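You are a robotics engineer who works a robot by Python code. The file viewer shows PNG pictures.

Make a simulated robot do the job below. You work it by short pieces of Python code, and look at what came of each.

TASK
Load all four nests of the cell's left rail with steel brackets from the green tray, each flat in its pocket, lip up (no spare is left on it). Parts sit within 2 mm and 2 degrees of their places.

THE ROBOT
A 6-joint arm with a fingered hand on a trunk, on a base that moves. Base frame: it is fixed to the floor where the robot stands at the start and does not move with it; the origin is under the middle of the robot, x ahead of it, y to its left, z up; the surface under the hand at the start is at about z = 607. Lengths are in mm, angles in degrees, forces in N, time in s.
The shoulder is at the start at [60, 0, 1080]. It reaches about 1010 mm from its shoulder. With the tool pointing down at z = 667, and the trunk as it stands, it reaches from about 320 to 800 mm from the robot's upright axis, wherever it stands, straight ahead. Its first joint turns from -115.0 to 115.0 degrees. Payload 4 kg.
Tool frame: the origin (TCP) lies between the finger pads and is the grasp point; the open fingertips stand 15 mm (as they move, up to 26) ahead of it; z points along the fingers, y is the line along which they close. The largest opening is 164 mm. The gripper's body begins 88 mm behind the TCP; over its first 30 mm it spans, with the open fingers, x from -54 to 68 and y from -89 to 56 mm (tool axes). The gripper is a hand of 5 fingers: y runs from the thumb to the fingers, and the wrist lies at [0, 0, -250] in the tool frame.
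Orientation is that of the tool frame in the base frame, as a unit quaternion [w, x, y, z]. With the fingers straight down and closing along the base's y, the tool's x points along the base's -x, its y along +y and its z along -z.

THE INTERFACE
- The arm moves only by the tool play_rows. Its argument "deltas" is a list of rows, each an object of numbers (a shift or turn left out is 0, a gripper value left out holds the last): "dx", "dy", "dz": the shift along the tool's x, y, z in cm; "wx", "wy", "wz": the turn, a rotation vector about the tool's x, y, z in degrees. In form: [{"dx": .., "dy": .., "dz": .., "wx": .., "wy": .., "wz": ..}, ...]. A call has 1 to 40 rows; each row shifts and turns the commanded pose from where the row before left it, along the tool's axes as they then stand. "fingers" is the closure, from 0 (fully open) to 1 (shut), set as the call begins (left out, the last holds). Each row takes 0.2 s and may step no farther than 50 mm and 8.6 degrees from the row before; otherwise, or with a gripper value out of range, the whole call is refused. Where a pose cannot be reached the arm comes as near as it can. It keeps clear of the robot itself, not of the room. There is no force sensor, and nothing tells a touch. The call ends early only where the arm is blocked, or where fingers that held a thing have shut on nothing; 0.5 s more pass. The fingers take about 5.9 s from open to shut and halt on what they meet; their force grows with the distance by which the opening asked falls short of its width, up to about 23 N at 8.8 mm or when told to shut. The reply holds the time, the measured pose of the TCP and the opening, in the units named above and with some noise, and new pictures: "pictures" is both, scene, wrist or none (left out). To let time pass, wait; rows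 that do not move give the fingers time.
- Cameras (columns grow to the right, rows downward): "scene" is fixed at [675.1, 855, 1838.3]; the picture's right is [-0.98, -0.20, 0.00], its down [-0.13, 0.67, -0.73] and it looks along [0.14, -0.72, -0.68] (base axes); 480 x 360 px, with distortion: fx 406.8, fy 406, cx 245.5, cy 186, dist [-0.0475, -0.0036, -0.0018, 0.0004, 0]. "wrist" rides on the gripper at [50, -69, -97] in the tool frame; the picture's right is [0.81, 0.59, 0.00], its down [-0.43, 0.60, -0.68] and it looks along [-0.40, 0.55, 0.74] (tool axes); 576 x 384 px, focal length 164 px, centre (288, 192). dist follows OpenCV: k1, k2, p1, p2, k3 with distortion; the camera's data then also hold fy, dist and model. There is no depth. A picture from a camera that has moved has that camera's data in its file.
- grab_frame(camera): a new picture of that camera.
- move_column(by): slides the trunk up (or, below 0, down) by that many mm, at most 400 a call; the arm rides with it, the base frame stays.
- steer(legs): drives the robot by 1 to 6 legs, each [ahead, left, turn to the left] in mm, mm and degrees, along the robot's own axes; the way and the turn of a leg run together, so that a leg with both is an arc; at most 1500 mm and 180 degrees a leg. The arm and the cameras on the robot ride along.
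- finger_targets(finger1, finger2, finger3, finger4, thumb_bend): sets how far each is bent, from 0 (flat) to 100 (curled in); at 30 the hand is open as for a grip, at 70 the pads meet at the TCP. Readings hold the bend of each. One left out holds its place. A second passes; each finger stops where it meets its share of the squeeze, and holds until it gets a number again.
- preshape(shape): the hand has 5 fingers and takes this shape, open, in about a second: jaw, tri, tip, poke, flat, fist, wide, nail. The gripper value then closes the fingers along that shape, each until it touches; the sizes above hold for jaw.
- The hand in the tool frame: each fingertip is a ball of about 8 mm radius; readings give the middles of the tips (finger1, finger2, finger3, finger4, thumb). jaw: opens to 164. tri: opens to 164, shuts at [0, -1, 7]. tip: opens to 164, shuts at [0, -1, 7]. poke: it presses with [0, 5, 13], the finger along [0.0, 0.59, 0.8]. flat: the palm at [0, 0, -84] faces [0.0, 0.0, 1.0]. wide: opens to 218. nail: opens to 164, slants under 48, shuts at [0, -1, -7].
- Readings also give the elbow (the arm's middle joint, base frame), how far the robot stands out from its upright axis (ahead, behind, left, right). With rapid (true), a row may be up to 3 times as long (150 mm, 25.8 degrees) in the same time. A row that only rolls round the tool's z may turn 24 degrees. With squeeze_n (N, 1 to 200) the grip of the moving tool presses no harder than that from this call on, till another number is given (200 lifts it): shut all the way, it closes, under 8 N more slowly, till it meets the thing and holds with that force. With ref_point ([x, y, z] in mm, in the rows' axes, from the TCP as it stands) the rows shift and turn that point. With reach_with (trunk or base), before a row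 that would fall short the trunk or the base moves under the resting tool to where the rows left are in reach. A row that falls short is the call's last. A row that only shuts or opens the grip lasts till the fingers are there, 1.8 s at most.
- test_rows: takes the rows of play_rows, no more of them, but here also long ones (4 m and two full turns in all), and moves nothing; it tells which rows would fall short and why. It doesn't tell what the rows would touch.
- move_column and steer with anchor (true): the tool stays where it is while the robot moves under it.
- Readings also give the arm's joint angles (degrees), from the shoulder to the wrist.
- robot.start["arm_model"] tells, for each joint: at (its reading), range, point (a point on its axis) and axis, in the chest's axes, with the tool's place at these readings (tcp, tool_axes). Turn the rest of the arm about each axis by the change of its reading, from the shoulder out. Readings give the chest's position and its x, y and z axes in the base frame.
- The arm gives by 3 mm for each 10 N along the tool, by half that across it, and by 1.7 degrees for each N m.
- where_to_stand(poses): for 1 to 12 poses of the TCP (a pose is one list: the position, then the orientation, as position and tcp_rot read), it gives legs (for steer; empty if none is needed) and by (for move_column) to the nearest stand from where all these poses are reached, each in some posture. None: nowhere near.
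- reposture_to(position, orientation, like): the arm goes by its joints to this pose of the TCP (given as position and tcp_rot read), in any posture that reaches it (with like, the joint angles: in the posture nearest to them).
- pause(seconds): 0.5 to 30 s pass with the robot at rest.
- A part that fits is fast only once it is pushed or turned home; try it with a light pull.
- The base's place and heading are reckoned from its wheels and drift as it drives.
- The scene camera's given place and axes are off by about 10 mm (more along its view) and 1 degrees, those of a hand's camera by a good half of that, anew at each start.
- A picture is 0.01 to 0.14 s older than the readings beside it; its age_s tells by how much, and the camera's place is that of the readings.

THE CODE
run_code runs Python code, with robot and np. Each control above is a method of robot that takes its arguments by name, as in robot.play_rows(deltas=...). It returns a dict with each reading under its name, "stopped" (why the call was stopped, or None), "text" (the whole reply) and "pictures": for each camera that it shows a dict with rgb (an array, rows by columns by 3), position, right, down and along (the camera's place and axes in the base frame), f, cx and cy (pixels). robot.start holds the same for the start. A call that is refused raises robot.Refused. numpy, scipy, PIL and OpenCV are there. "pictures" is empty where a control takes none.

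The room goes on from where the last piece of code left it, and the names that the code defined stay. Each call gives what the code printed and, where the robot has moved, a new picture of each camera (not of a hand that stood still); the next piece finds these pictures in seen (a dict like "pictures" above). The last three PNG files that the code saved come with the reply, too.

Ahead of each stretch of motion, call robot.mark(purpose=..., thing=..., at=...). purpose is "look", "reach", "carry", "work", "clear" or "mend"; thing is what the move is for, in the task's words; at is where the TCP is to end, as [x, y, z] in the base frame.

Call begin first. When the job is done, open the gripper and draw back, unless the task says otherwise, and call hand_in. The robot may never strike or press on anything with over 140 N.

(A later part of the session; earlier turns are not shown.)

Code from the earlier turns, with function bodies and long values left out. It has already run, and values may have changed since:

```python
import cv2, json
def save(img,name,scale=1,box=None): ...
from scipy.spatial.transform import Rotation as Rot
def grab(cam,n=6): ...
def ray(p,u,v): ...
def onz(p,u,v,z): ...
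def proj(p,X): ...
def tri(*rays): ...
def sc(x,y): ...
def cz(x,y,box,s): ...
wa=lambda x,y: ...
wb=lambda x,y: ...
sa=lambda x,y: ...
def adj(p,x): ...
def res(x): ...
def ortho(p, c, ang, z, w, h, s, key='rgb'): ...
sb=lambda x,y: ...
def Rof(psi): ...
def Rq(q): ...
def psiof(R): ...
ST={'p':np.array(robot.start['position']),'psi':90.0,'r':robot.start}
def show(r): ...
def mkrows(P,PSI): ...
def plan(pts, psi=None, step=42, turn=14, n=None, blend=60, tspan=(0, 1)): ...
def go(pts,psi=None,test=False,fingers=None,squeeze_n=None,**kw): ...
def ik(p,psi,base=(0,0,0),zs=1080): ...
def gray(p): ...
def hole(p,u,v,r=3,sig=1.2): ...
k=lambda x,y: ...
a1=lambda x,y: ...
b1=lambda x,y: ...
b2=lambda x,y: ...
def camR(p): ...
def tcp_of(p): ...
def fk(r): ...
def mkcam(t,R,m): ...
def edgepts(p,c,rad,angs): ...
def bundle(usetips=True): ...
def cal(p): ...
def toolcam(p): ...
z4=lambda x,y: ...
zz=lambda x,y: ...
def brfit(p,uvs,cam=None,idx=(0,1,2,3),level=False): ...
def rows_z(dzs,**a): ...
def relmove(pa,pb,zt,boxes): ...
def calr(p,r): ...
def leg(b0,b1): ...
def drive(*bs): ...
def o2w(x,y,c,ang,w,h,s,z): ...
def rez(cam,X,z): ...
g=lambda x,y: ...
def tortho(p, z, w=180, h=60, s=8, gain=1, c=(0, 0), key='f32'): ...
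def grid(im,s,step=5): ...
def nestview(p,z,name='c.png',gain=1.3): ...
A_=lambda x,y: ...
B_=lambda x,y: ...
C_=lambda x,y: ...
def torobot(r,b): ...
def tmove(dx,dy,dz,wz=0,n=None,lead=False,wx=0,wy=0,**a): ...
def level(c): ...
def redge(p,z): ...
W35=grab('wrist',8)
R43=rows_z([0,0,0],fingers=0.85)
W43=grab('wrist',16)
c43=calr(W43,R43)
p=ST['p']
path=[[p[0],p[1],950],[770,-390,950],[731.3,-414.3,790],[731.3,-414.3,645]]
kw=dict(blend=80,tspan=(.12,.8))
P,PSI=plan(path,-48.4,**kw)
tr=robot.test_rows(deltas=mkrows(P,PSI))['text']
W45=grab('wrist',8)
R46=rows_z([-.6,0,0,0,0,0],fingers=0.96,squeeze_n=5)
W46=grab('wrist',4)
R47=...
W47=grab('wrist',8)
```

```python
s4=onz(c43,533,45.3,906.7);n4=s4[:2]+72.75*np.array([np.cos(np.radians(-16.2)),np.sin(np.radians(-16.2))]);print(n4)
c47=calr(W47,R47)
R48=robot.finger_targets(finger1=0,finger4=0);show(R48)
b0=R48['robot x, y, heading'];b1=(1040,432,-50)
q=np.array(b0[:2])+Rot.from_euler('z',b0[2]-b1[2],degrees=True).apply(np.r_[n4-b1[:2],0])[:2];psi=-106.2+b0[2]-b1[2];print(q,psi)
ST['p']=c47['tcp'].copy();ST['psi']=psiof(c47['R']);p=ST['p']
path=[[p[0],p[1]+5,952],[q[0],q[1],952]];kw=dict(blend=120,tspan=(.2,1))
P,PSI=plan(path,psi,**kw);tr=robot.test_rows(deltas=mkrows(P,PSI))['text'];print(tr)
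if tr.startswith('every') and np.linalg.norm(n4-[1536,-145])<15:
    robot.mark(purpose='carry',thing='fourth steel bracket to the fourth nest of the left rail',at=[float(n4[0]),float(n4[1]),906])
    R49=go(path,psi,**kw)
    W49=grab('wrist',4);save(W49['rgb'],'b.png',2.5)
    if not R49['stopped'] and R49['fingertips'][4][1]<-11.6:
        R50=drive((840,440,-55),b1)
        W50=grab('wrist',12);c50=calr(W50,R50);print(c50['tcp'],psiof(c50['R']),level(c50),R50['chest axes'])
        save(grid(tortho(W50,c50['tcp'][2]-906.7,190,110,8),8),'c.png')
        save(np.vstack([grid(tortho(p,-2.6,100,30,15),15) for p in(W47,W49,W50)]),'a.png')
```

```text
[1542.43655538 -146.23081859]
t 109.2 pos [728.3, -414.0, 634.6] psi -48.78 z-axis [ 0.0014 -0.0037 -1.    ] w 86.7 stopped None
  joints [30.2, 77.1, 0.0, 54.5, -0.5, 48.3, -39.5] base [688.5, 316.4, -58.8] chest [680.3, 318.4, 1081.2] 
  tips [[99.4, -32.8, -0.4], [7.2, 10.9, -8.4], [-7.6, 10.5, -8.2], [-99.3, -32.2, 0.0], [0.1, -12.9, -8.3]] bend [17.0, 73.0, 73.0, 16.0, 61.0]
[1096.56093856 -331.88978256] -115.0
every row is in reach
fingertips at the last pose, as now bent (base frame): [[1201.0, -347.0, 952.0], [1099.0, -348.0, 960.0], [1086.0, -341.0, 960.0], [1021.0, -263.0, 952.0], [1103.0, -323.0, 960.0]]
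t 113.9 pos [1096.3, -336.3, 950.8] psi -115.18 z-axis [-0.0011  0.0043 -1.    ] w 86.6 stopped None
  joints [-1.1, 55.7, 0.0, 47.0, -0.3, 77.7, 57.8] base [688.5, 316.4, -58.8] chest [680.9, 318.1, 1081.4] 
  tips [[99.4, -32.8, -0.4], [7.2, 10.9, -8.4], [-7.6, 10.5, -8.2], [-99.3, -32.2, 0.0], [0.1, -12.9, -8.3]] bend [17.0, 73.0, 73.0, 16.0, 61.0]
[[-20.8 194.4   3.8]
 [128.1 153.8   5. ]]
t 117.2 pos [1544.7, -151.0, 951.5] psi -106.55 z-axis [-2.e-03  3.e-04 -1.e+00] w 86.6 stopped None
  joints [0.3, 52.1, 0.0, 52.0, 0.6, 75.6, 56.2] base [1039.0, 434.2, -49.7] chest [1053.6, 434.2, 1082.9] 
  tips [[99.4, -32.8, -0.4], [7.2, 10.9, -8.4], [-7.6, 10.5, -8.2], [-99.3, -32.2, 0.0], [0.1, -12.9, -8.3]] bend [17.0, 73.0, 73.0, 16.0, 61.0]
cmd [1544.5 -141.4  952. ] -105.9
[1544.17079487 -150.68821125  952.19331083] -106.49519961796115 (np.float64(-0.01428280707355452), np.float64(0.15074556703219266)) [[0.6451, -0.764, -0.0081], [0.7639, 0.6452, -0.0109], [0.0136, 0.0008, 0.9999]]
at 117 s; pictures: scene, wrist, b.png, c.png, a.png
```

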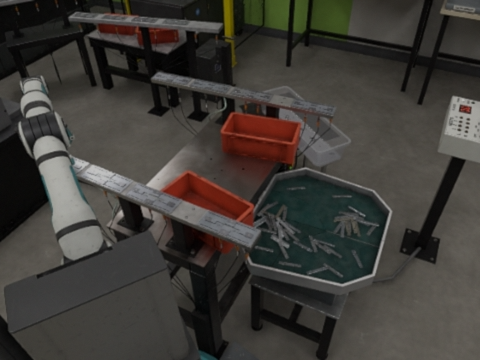

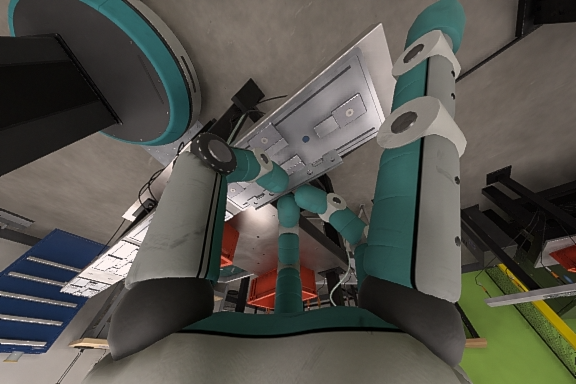

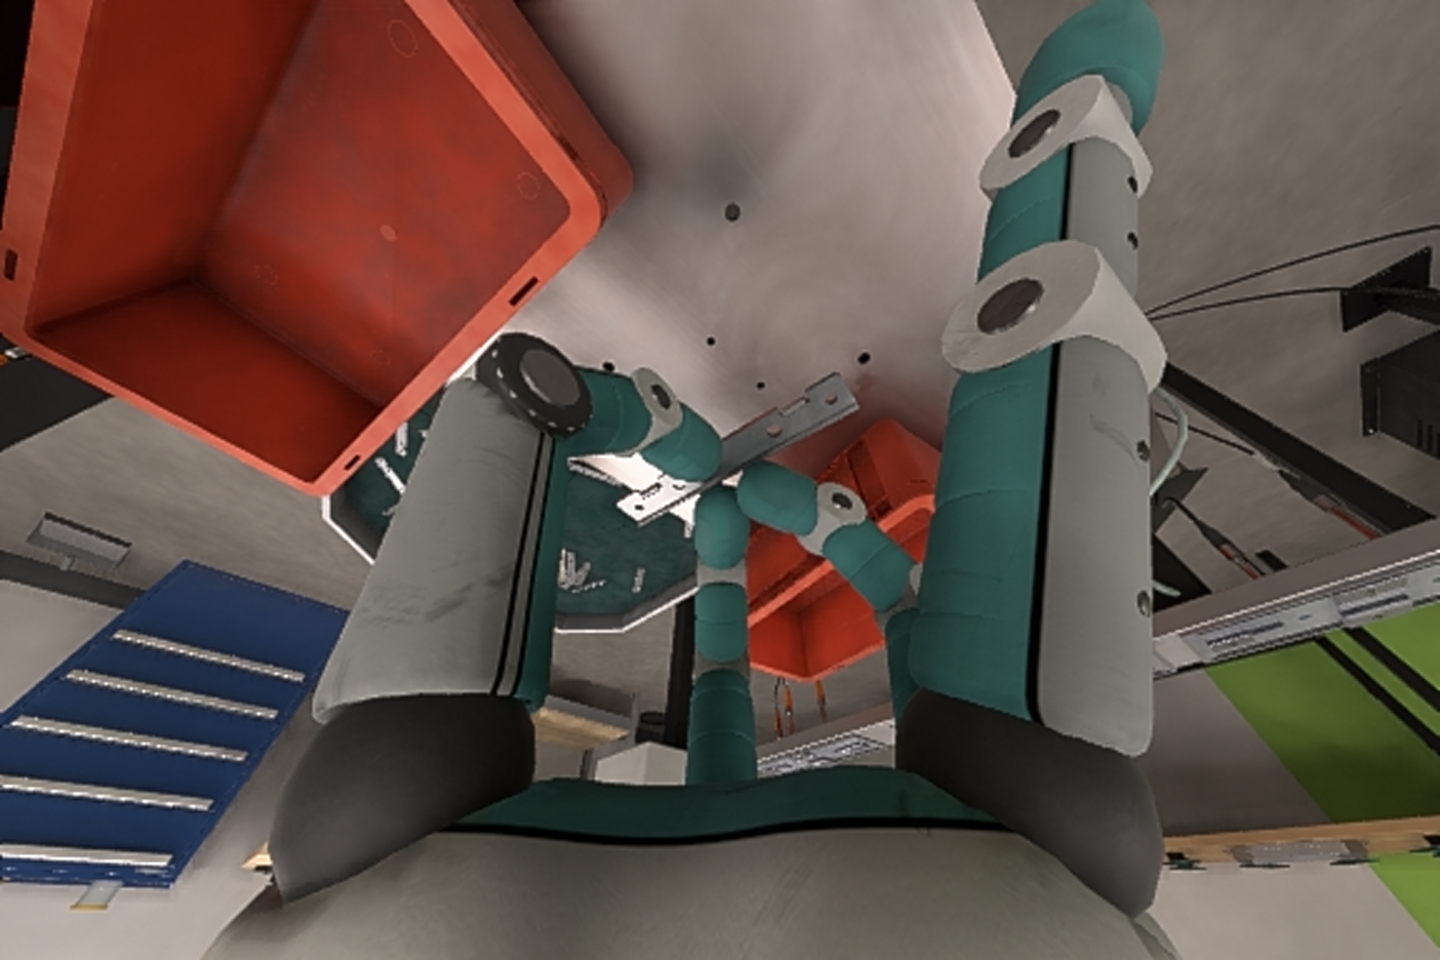

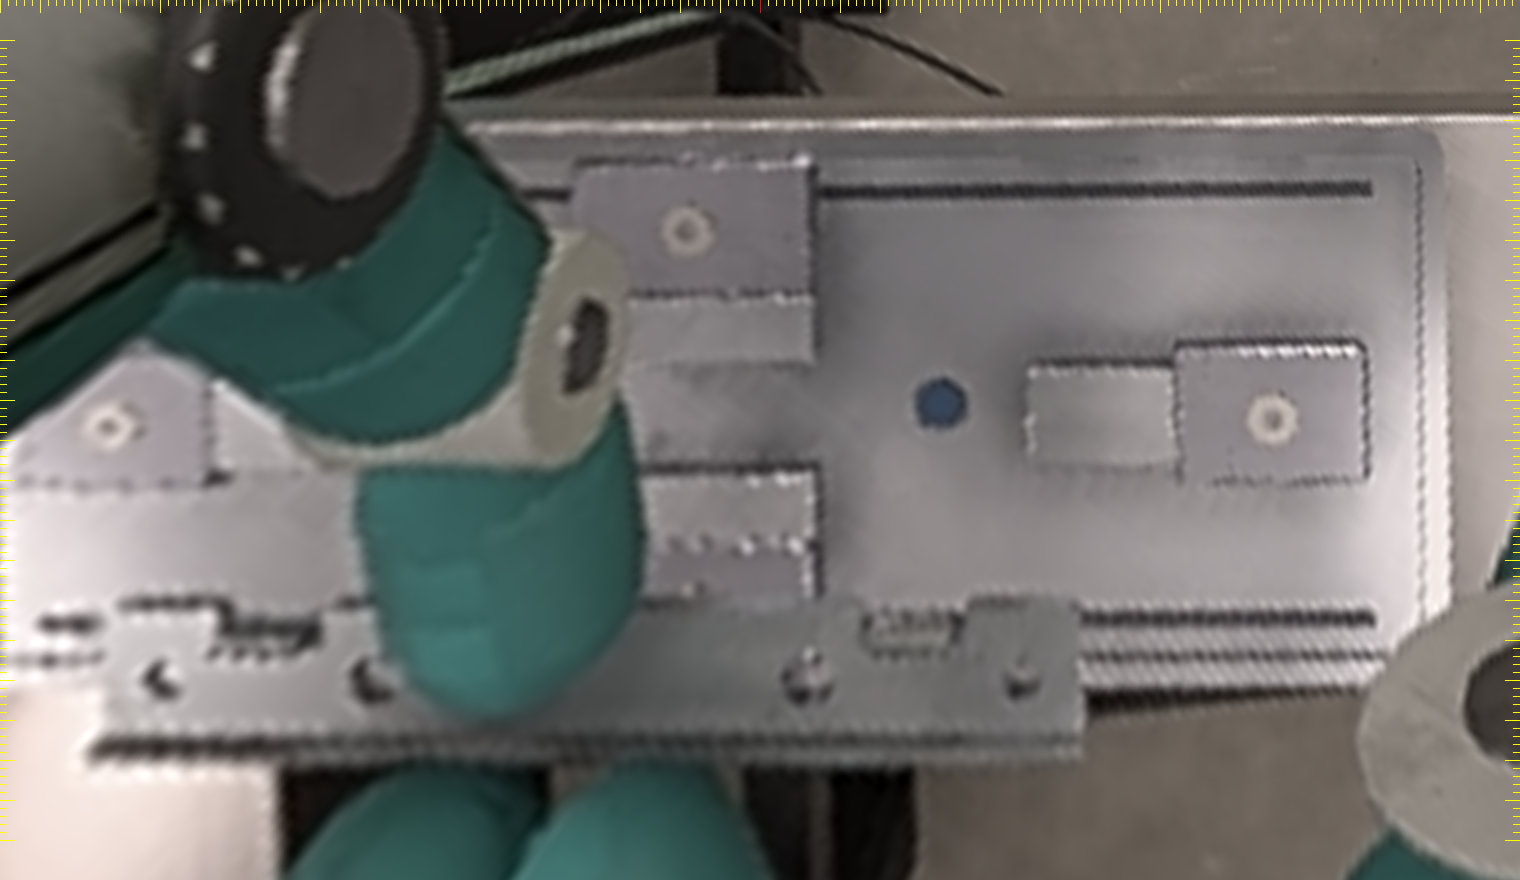

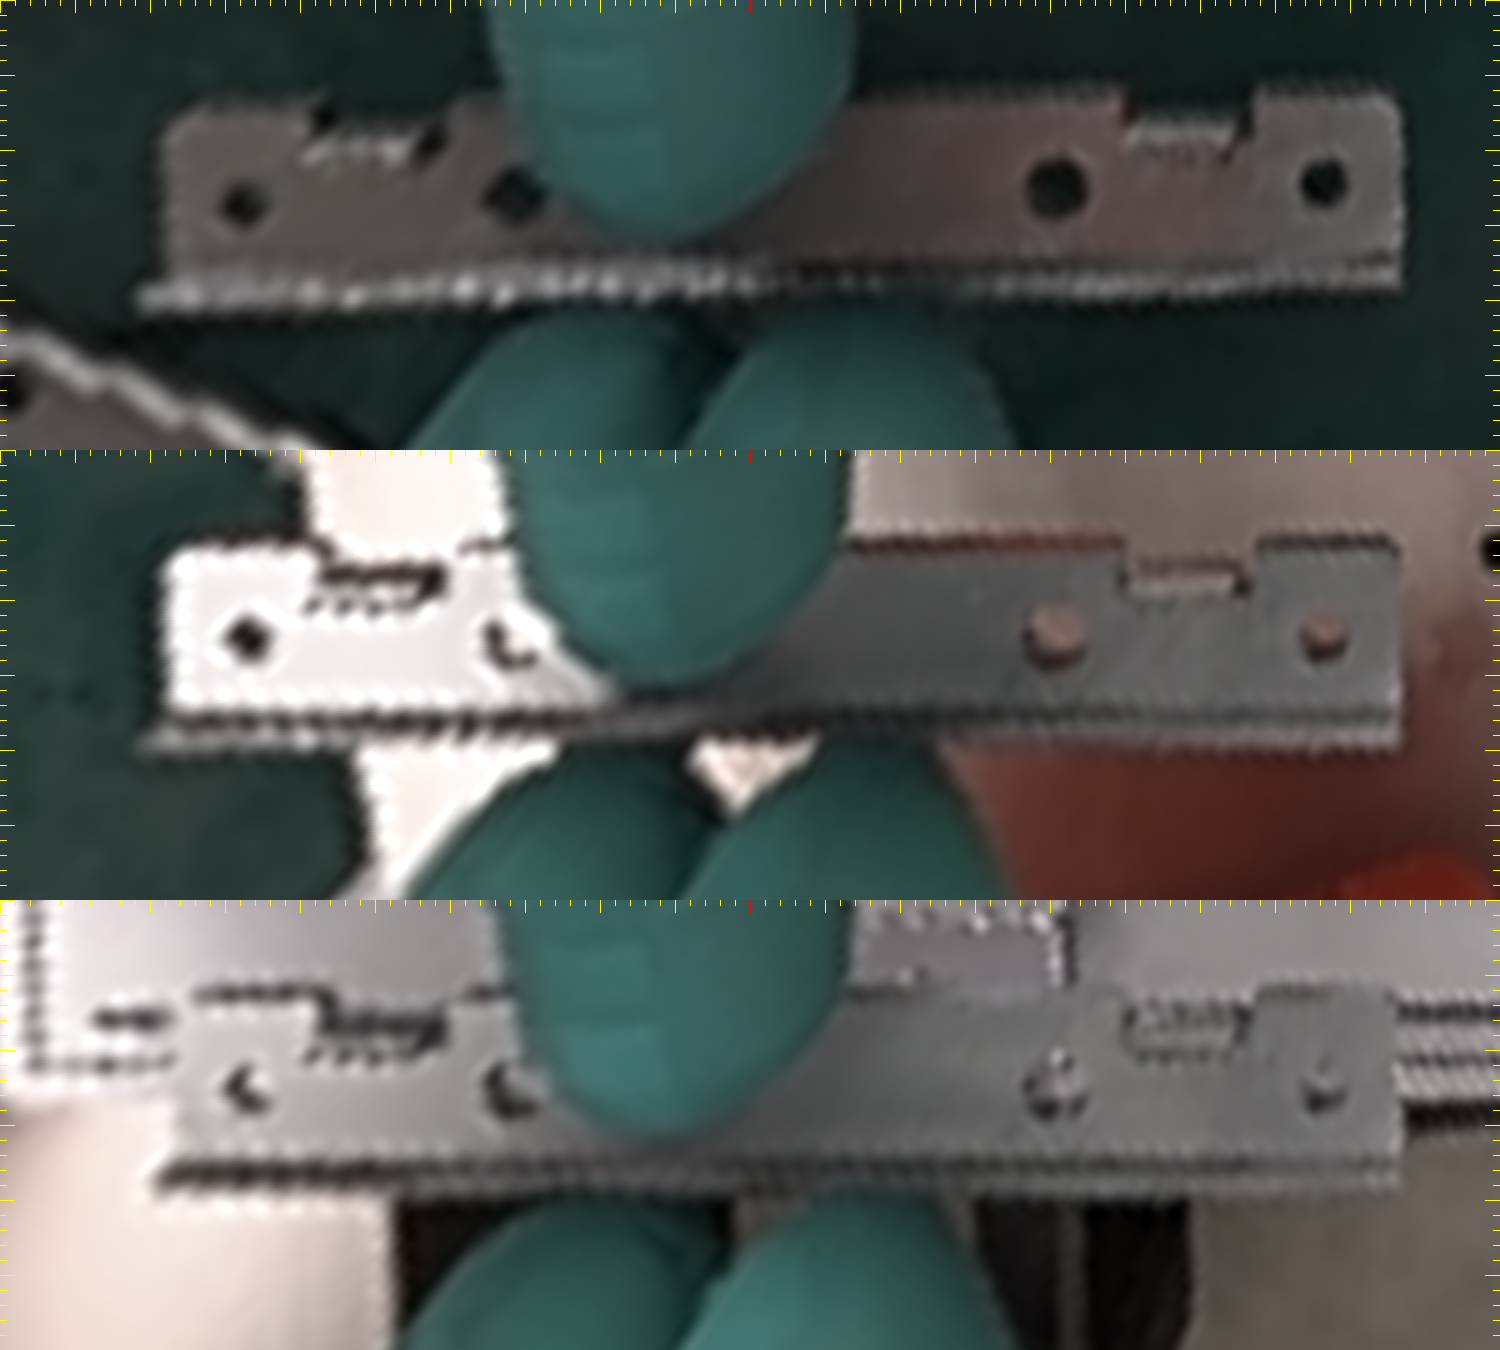

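```python
robot.mark(purpose='carry',thing='fourth steel bracket into the fourth nest of the left rail',at=[1534,-148,906])
ST['p']=c50['tcp'].copy()
R51=tmove(-10.5,-.1,38.5,-.3,n=6,lead=True,wy=.12)
W51=grab('wrist',16);c51=calr(W51,R51);print(c51['tcp'],level(c51))
zt=c51['tcp'][2]-906.7;print(zt)
nestview(W51,zt,gain=1.0)
```

```text
t 119.5 pos [1531.5, -145.4, 914.0] psi -106.55 z-axis [-2.e-03  3.e-04 -1.e+00] w 86.6 stopped None
  joints [0.8, 51.0, 0.0, 59.3, 0.6, 69.4, 55.6] base [1039.0, 434.2, -49.7] chest [1053.6, 434.3, 1082.9] 
  tips [[99.4, -32.8, -0.4], [7.2, 10.9, -8.4], [-7.6, 10.5, -8.2], [-99.3, -32.2, 0.0], [0.1, -12.9, -8.3]] bend [17.0, 73.0, 73.0, 16.0, 61.0]
cmd [1534.1 -147.7  913.7] fk [1530.6 -145.   915.9]
[1530.93617408 -145.00685423  915.53733434] (np.float64(-0.005553778468555799), np.float64(0.14935678951297982))
8.837334338933829
at 119 s; pictures: scene, wrist, c.png, a.png
```

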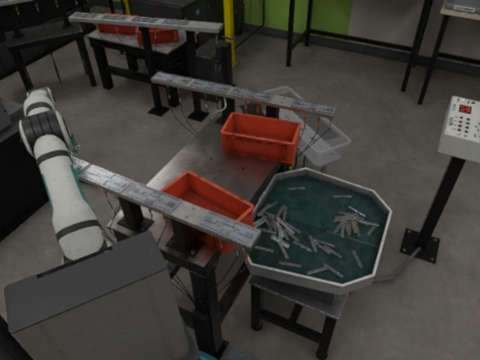

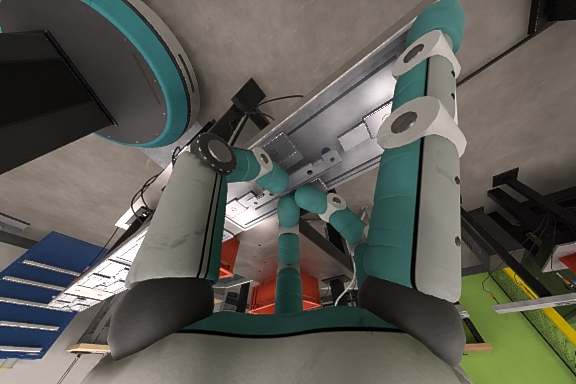

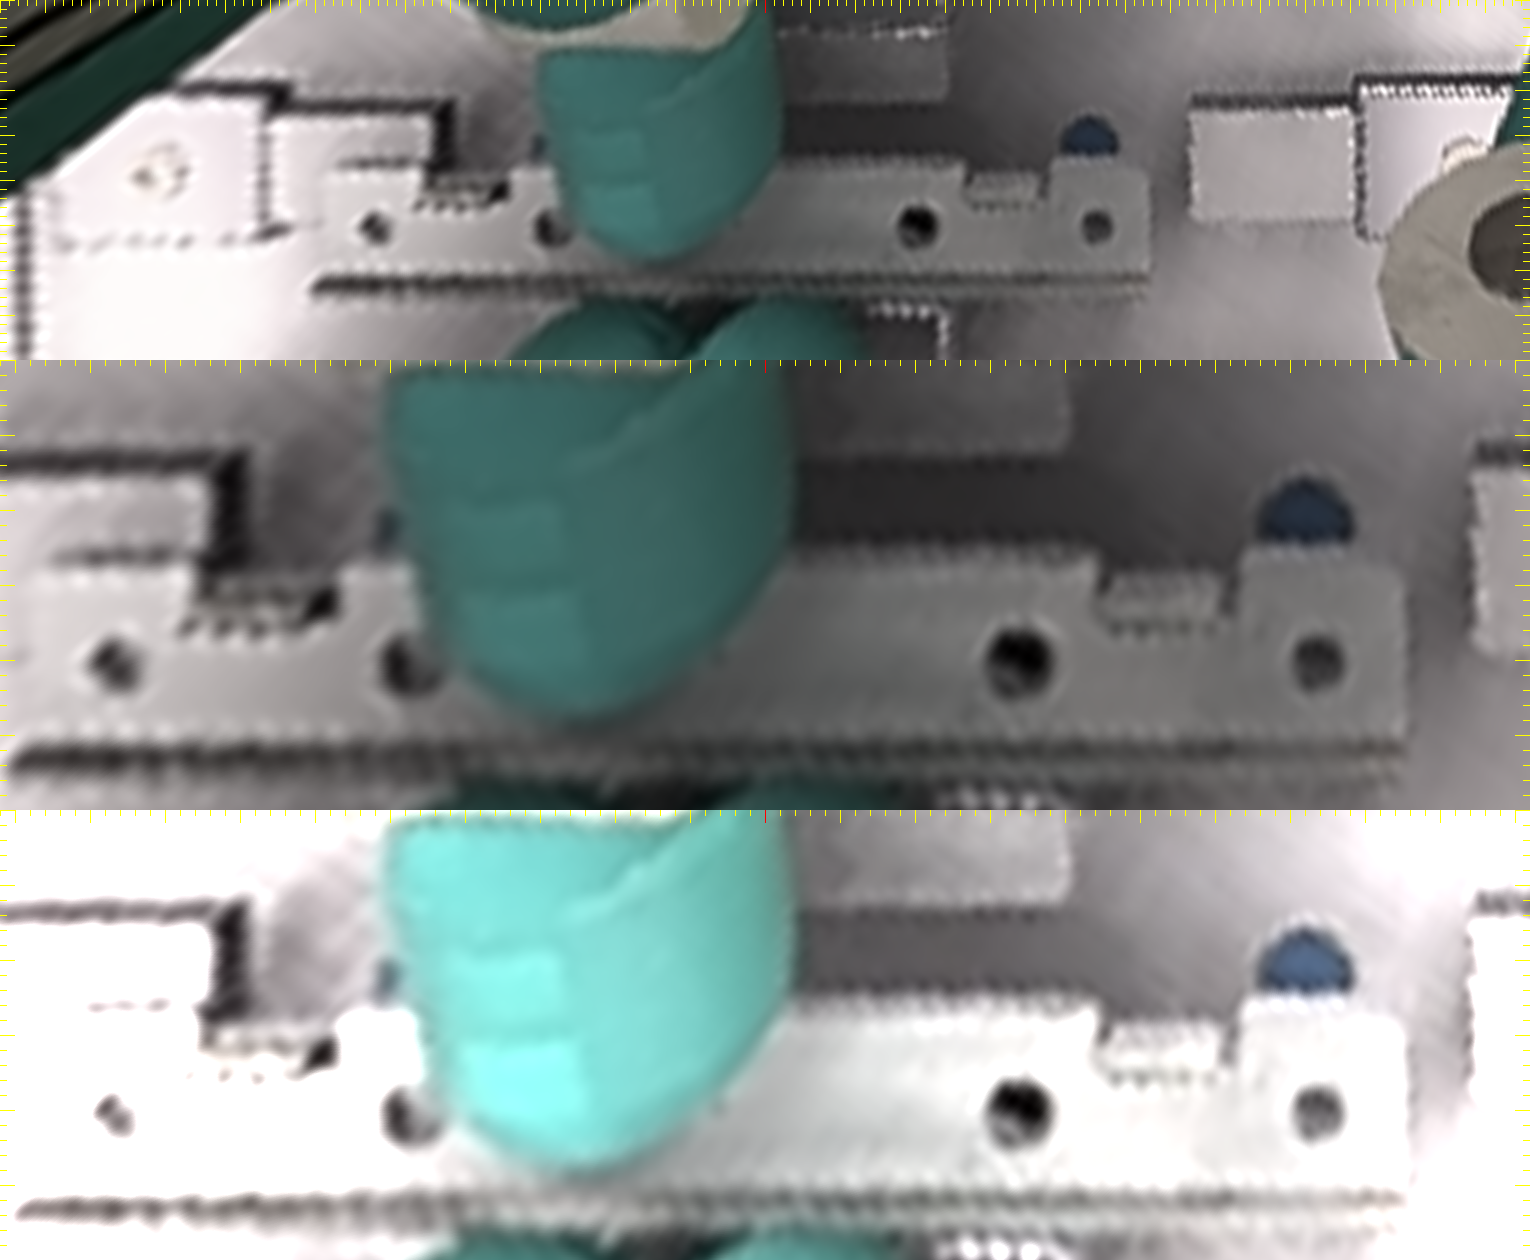

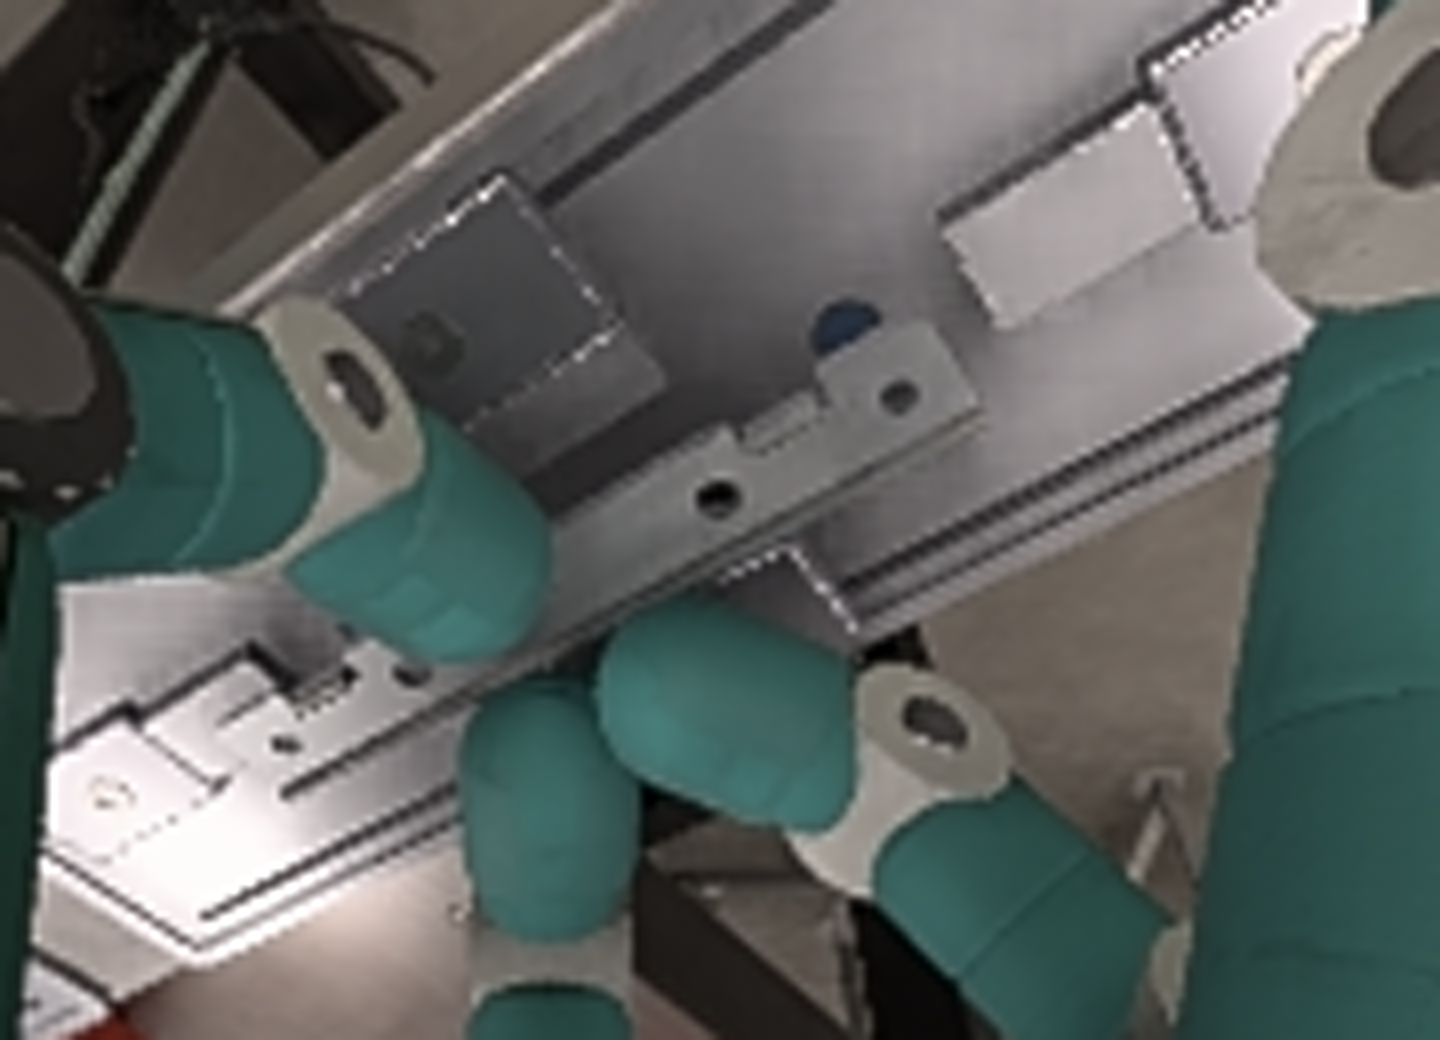

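```python
R52=tmove(3.2,.75,7.3,-.15,n=4,lead=True)
W52=grab('wrist',16)
nestview(W52,1.1,gain=1.0)
```

```text
t 120.3 pos [1535.4, -146.1, 908.4] psi -105.98 z-axis [-0.0037  0.0025 -1.    ] w 86.7 stopped None
  joints [0.7, 52.1, 0.0, 58.3, 0.6, 69.3, 55.3] base [1039.0, 434.2, -49.7] chest [1053.7, 434.2, 1082.9] 
  tips [[99.6, -33.4, 0.3], [7.2, 10.9, -8.4], [-7.6, 10.5, -8.2], [-99.3, -32.2, 0.0], [0.1, -12.9, -8.3]] bend [16.0, 73.0, 73.0, 16.0, 61.0]
cmd [1537.  -149.3  906.4] fk [1533.8 -147.   909.4]
at 120 s; pictures: scene, wrist, c.png, a.png
```

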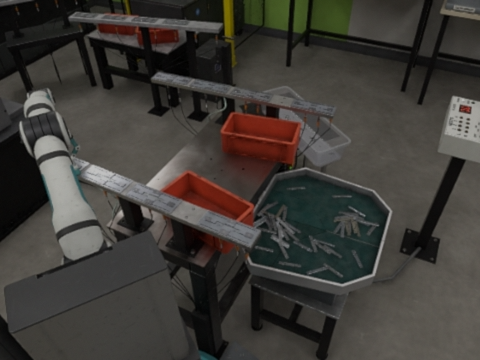

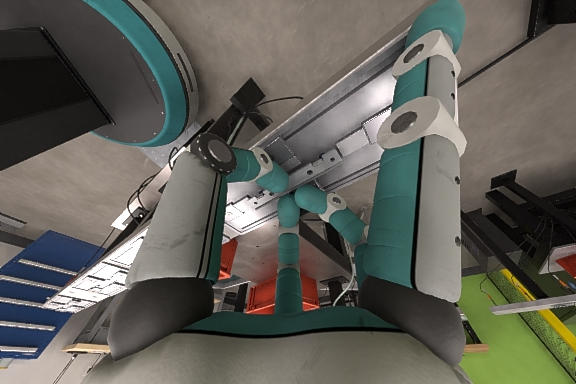

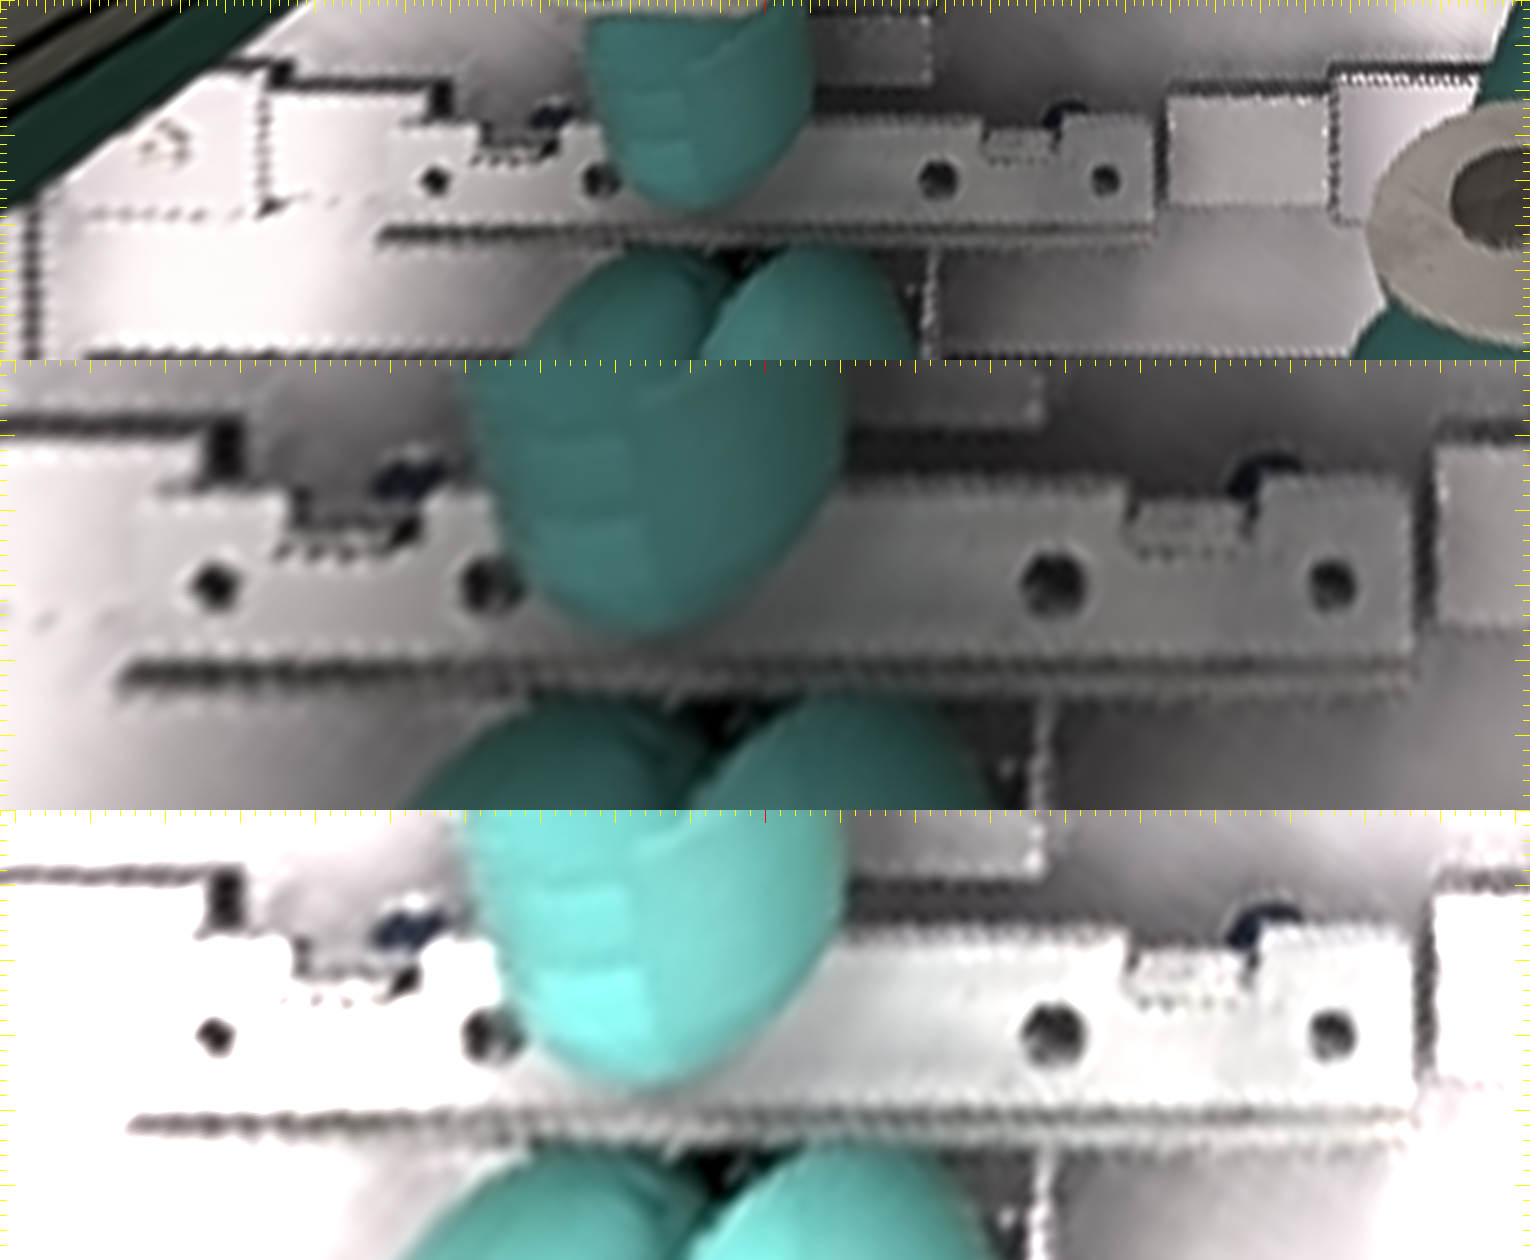

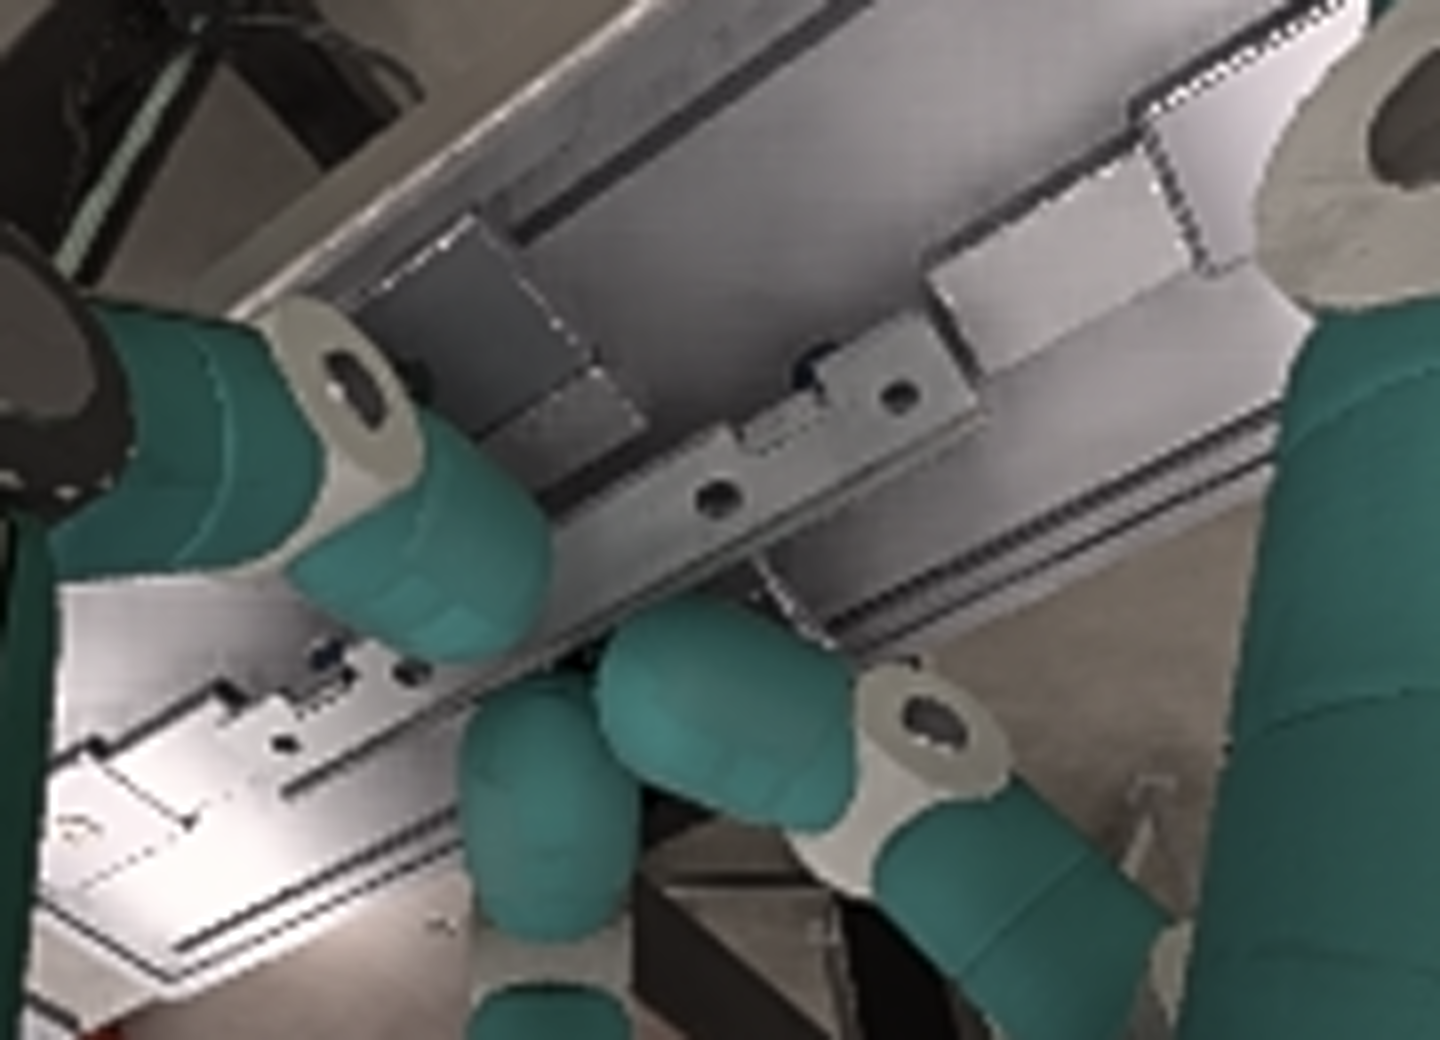

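```python
R53=tmove(.35,0,3.7,.1,n=3,lead=True)
W53=grab('wrist',16)
nestview(W53,-.5,gain=1.0)
```

```text
t 121.3 pos [1534.2, -147.0, 905.5] psi -105.99 z-axis [-0.0034  0.0045 -1.    ] w 90.0 stopped None
  joints [0.7, 52.5, 0.0, 58.1, 0.6, 69.3, 55.2] base [1039.0, 434.2, -49.7] chest [1053.5, 434.5, 1083.0] 
  tips [[102.8, -32.3, -1.8], [7.2, 10.9, -8.4], [-7.6, 10.5, -8.2], [-100.1, -33.1, 0.5], [-0.2, -13.8, -7.3]] bend [14.0, 73.0, 73.0, 16.0, 61.0]
cmd [1537.3 -149.4  902.7] fk [1533.6 -146.8  906.3]
at 121 s; pictures: scene, wrist, c.png, a.png
```

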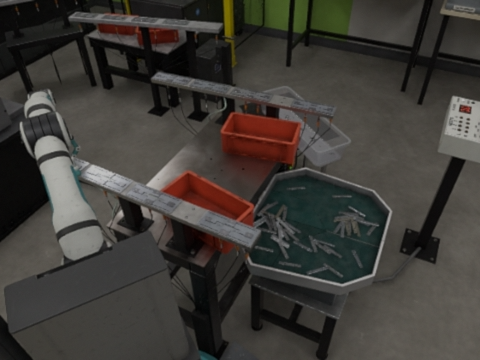

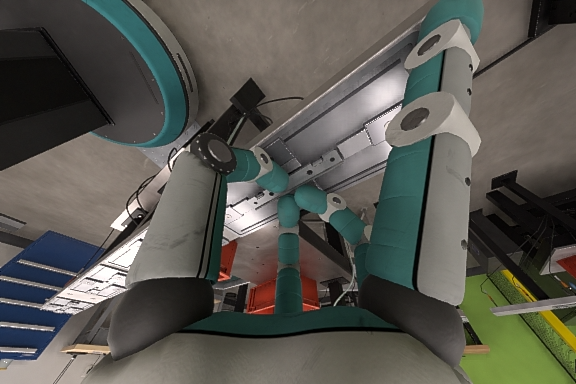

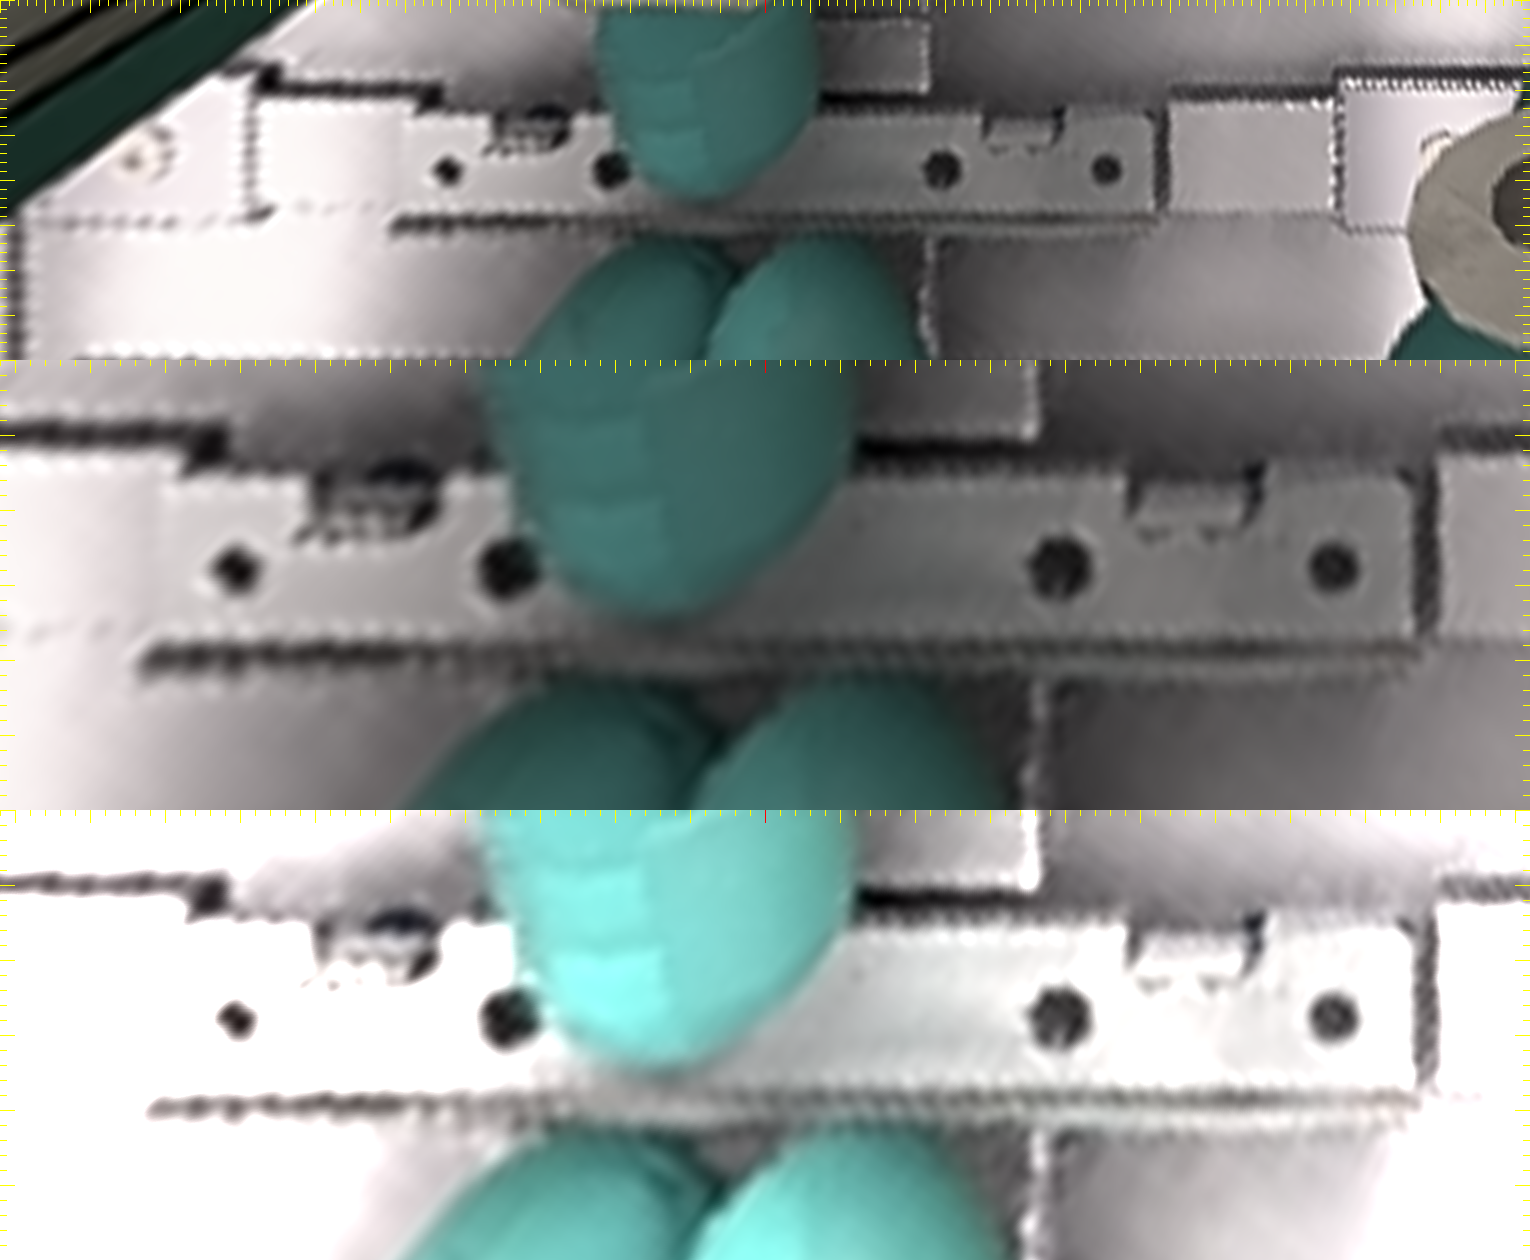

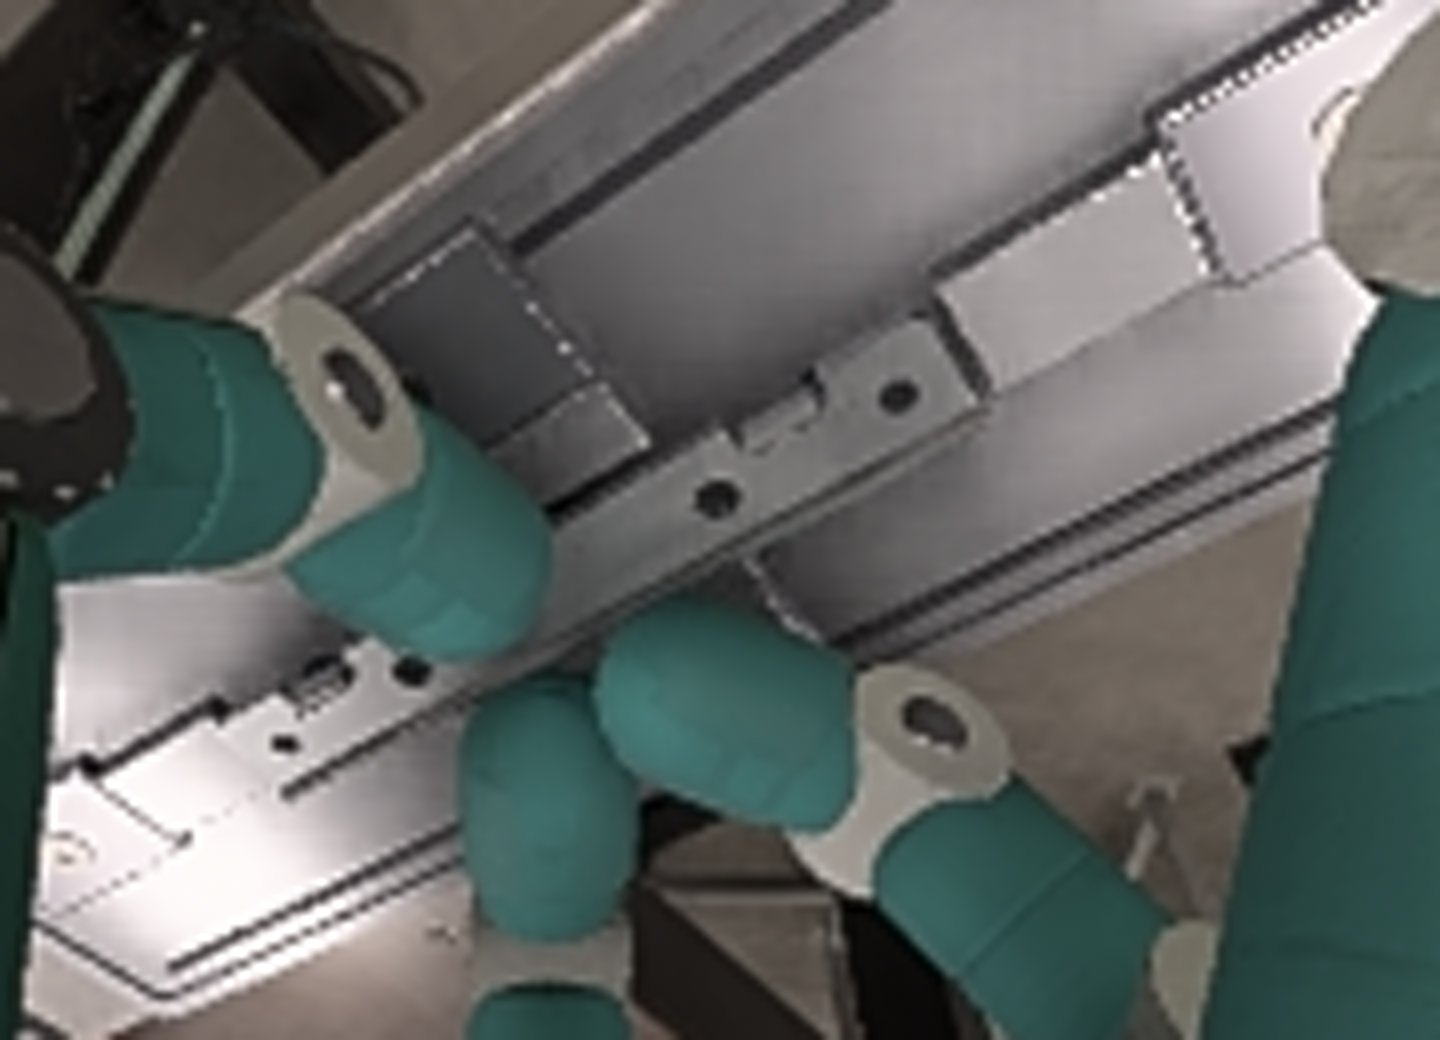

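```python
R54=tmove(.9,-.3,0.1,0,n=2)
W54=grab('wrist',16)
nestview(W54,-.5,gain=1.0)
```

```text
t 122.2 pos [1535.4, -146.3, 905.5] psi -105.98 z-axis [-0.0014  0.0042 -1.    ] w 89.7 stopped None
  joints [0.7, 52.5, 0.0, 58.0, 0.6, 69.2, 55.2] base [1039.0, 434.2, -49.7] chest [1053.3, 434.5, 1082.9] 
  tips [[103.2, -32.9, -2.4], [7.2, 10.9, -8.4], [-7.6, 10.5, -8.2], [-101.3, -33.2, -1.9], [-0.2, -13.8, -7.3]] bend [14.0, 73.0, 73.0, 15.0, 61.0]
cmd [1538.3 -149.3  902.6] fk [1534.1 -147.6  907. ]
at 122 s; pictures: scene, wrist, c.png, a.png
```

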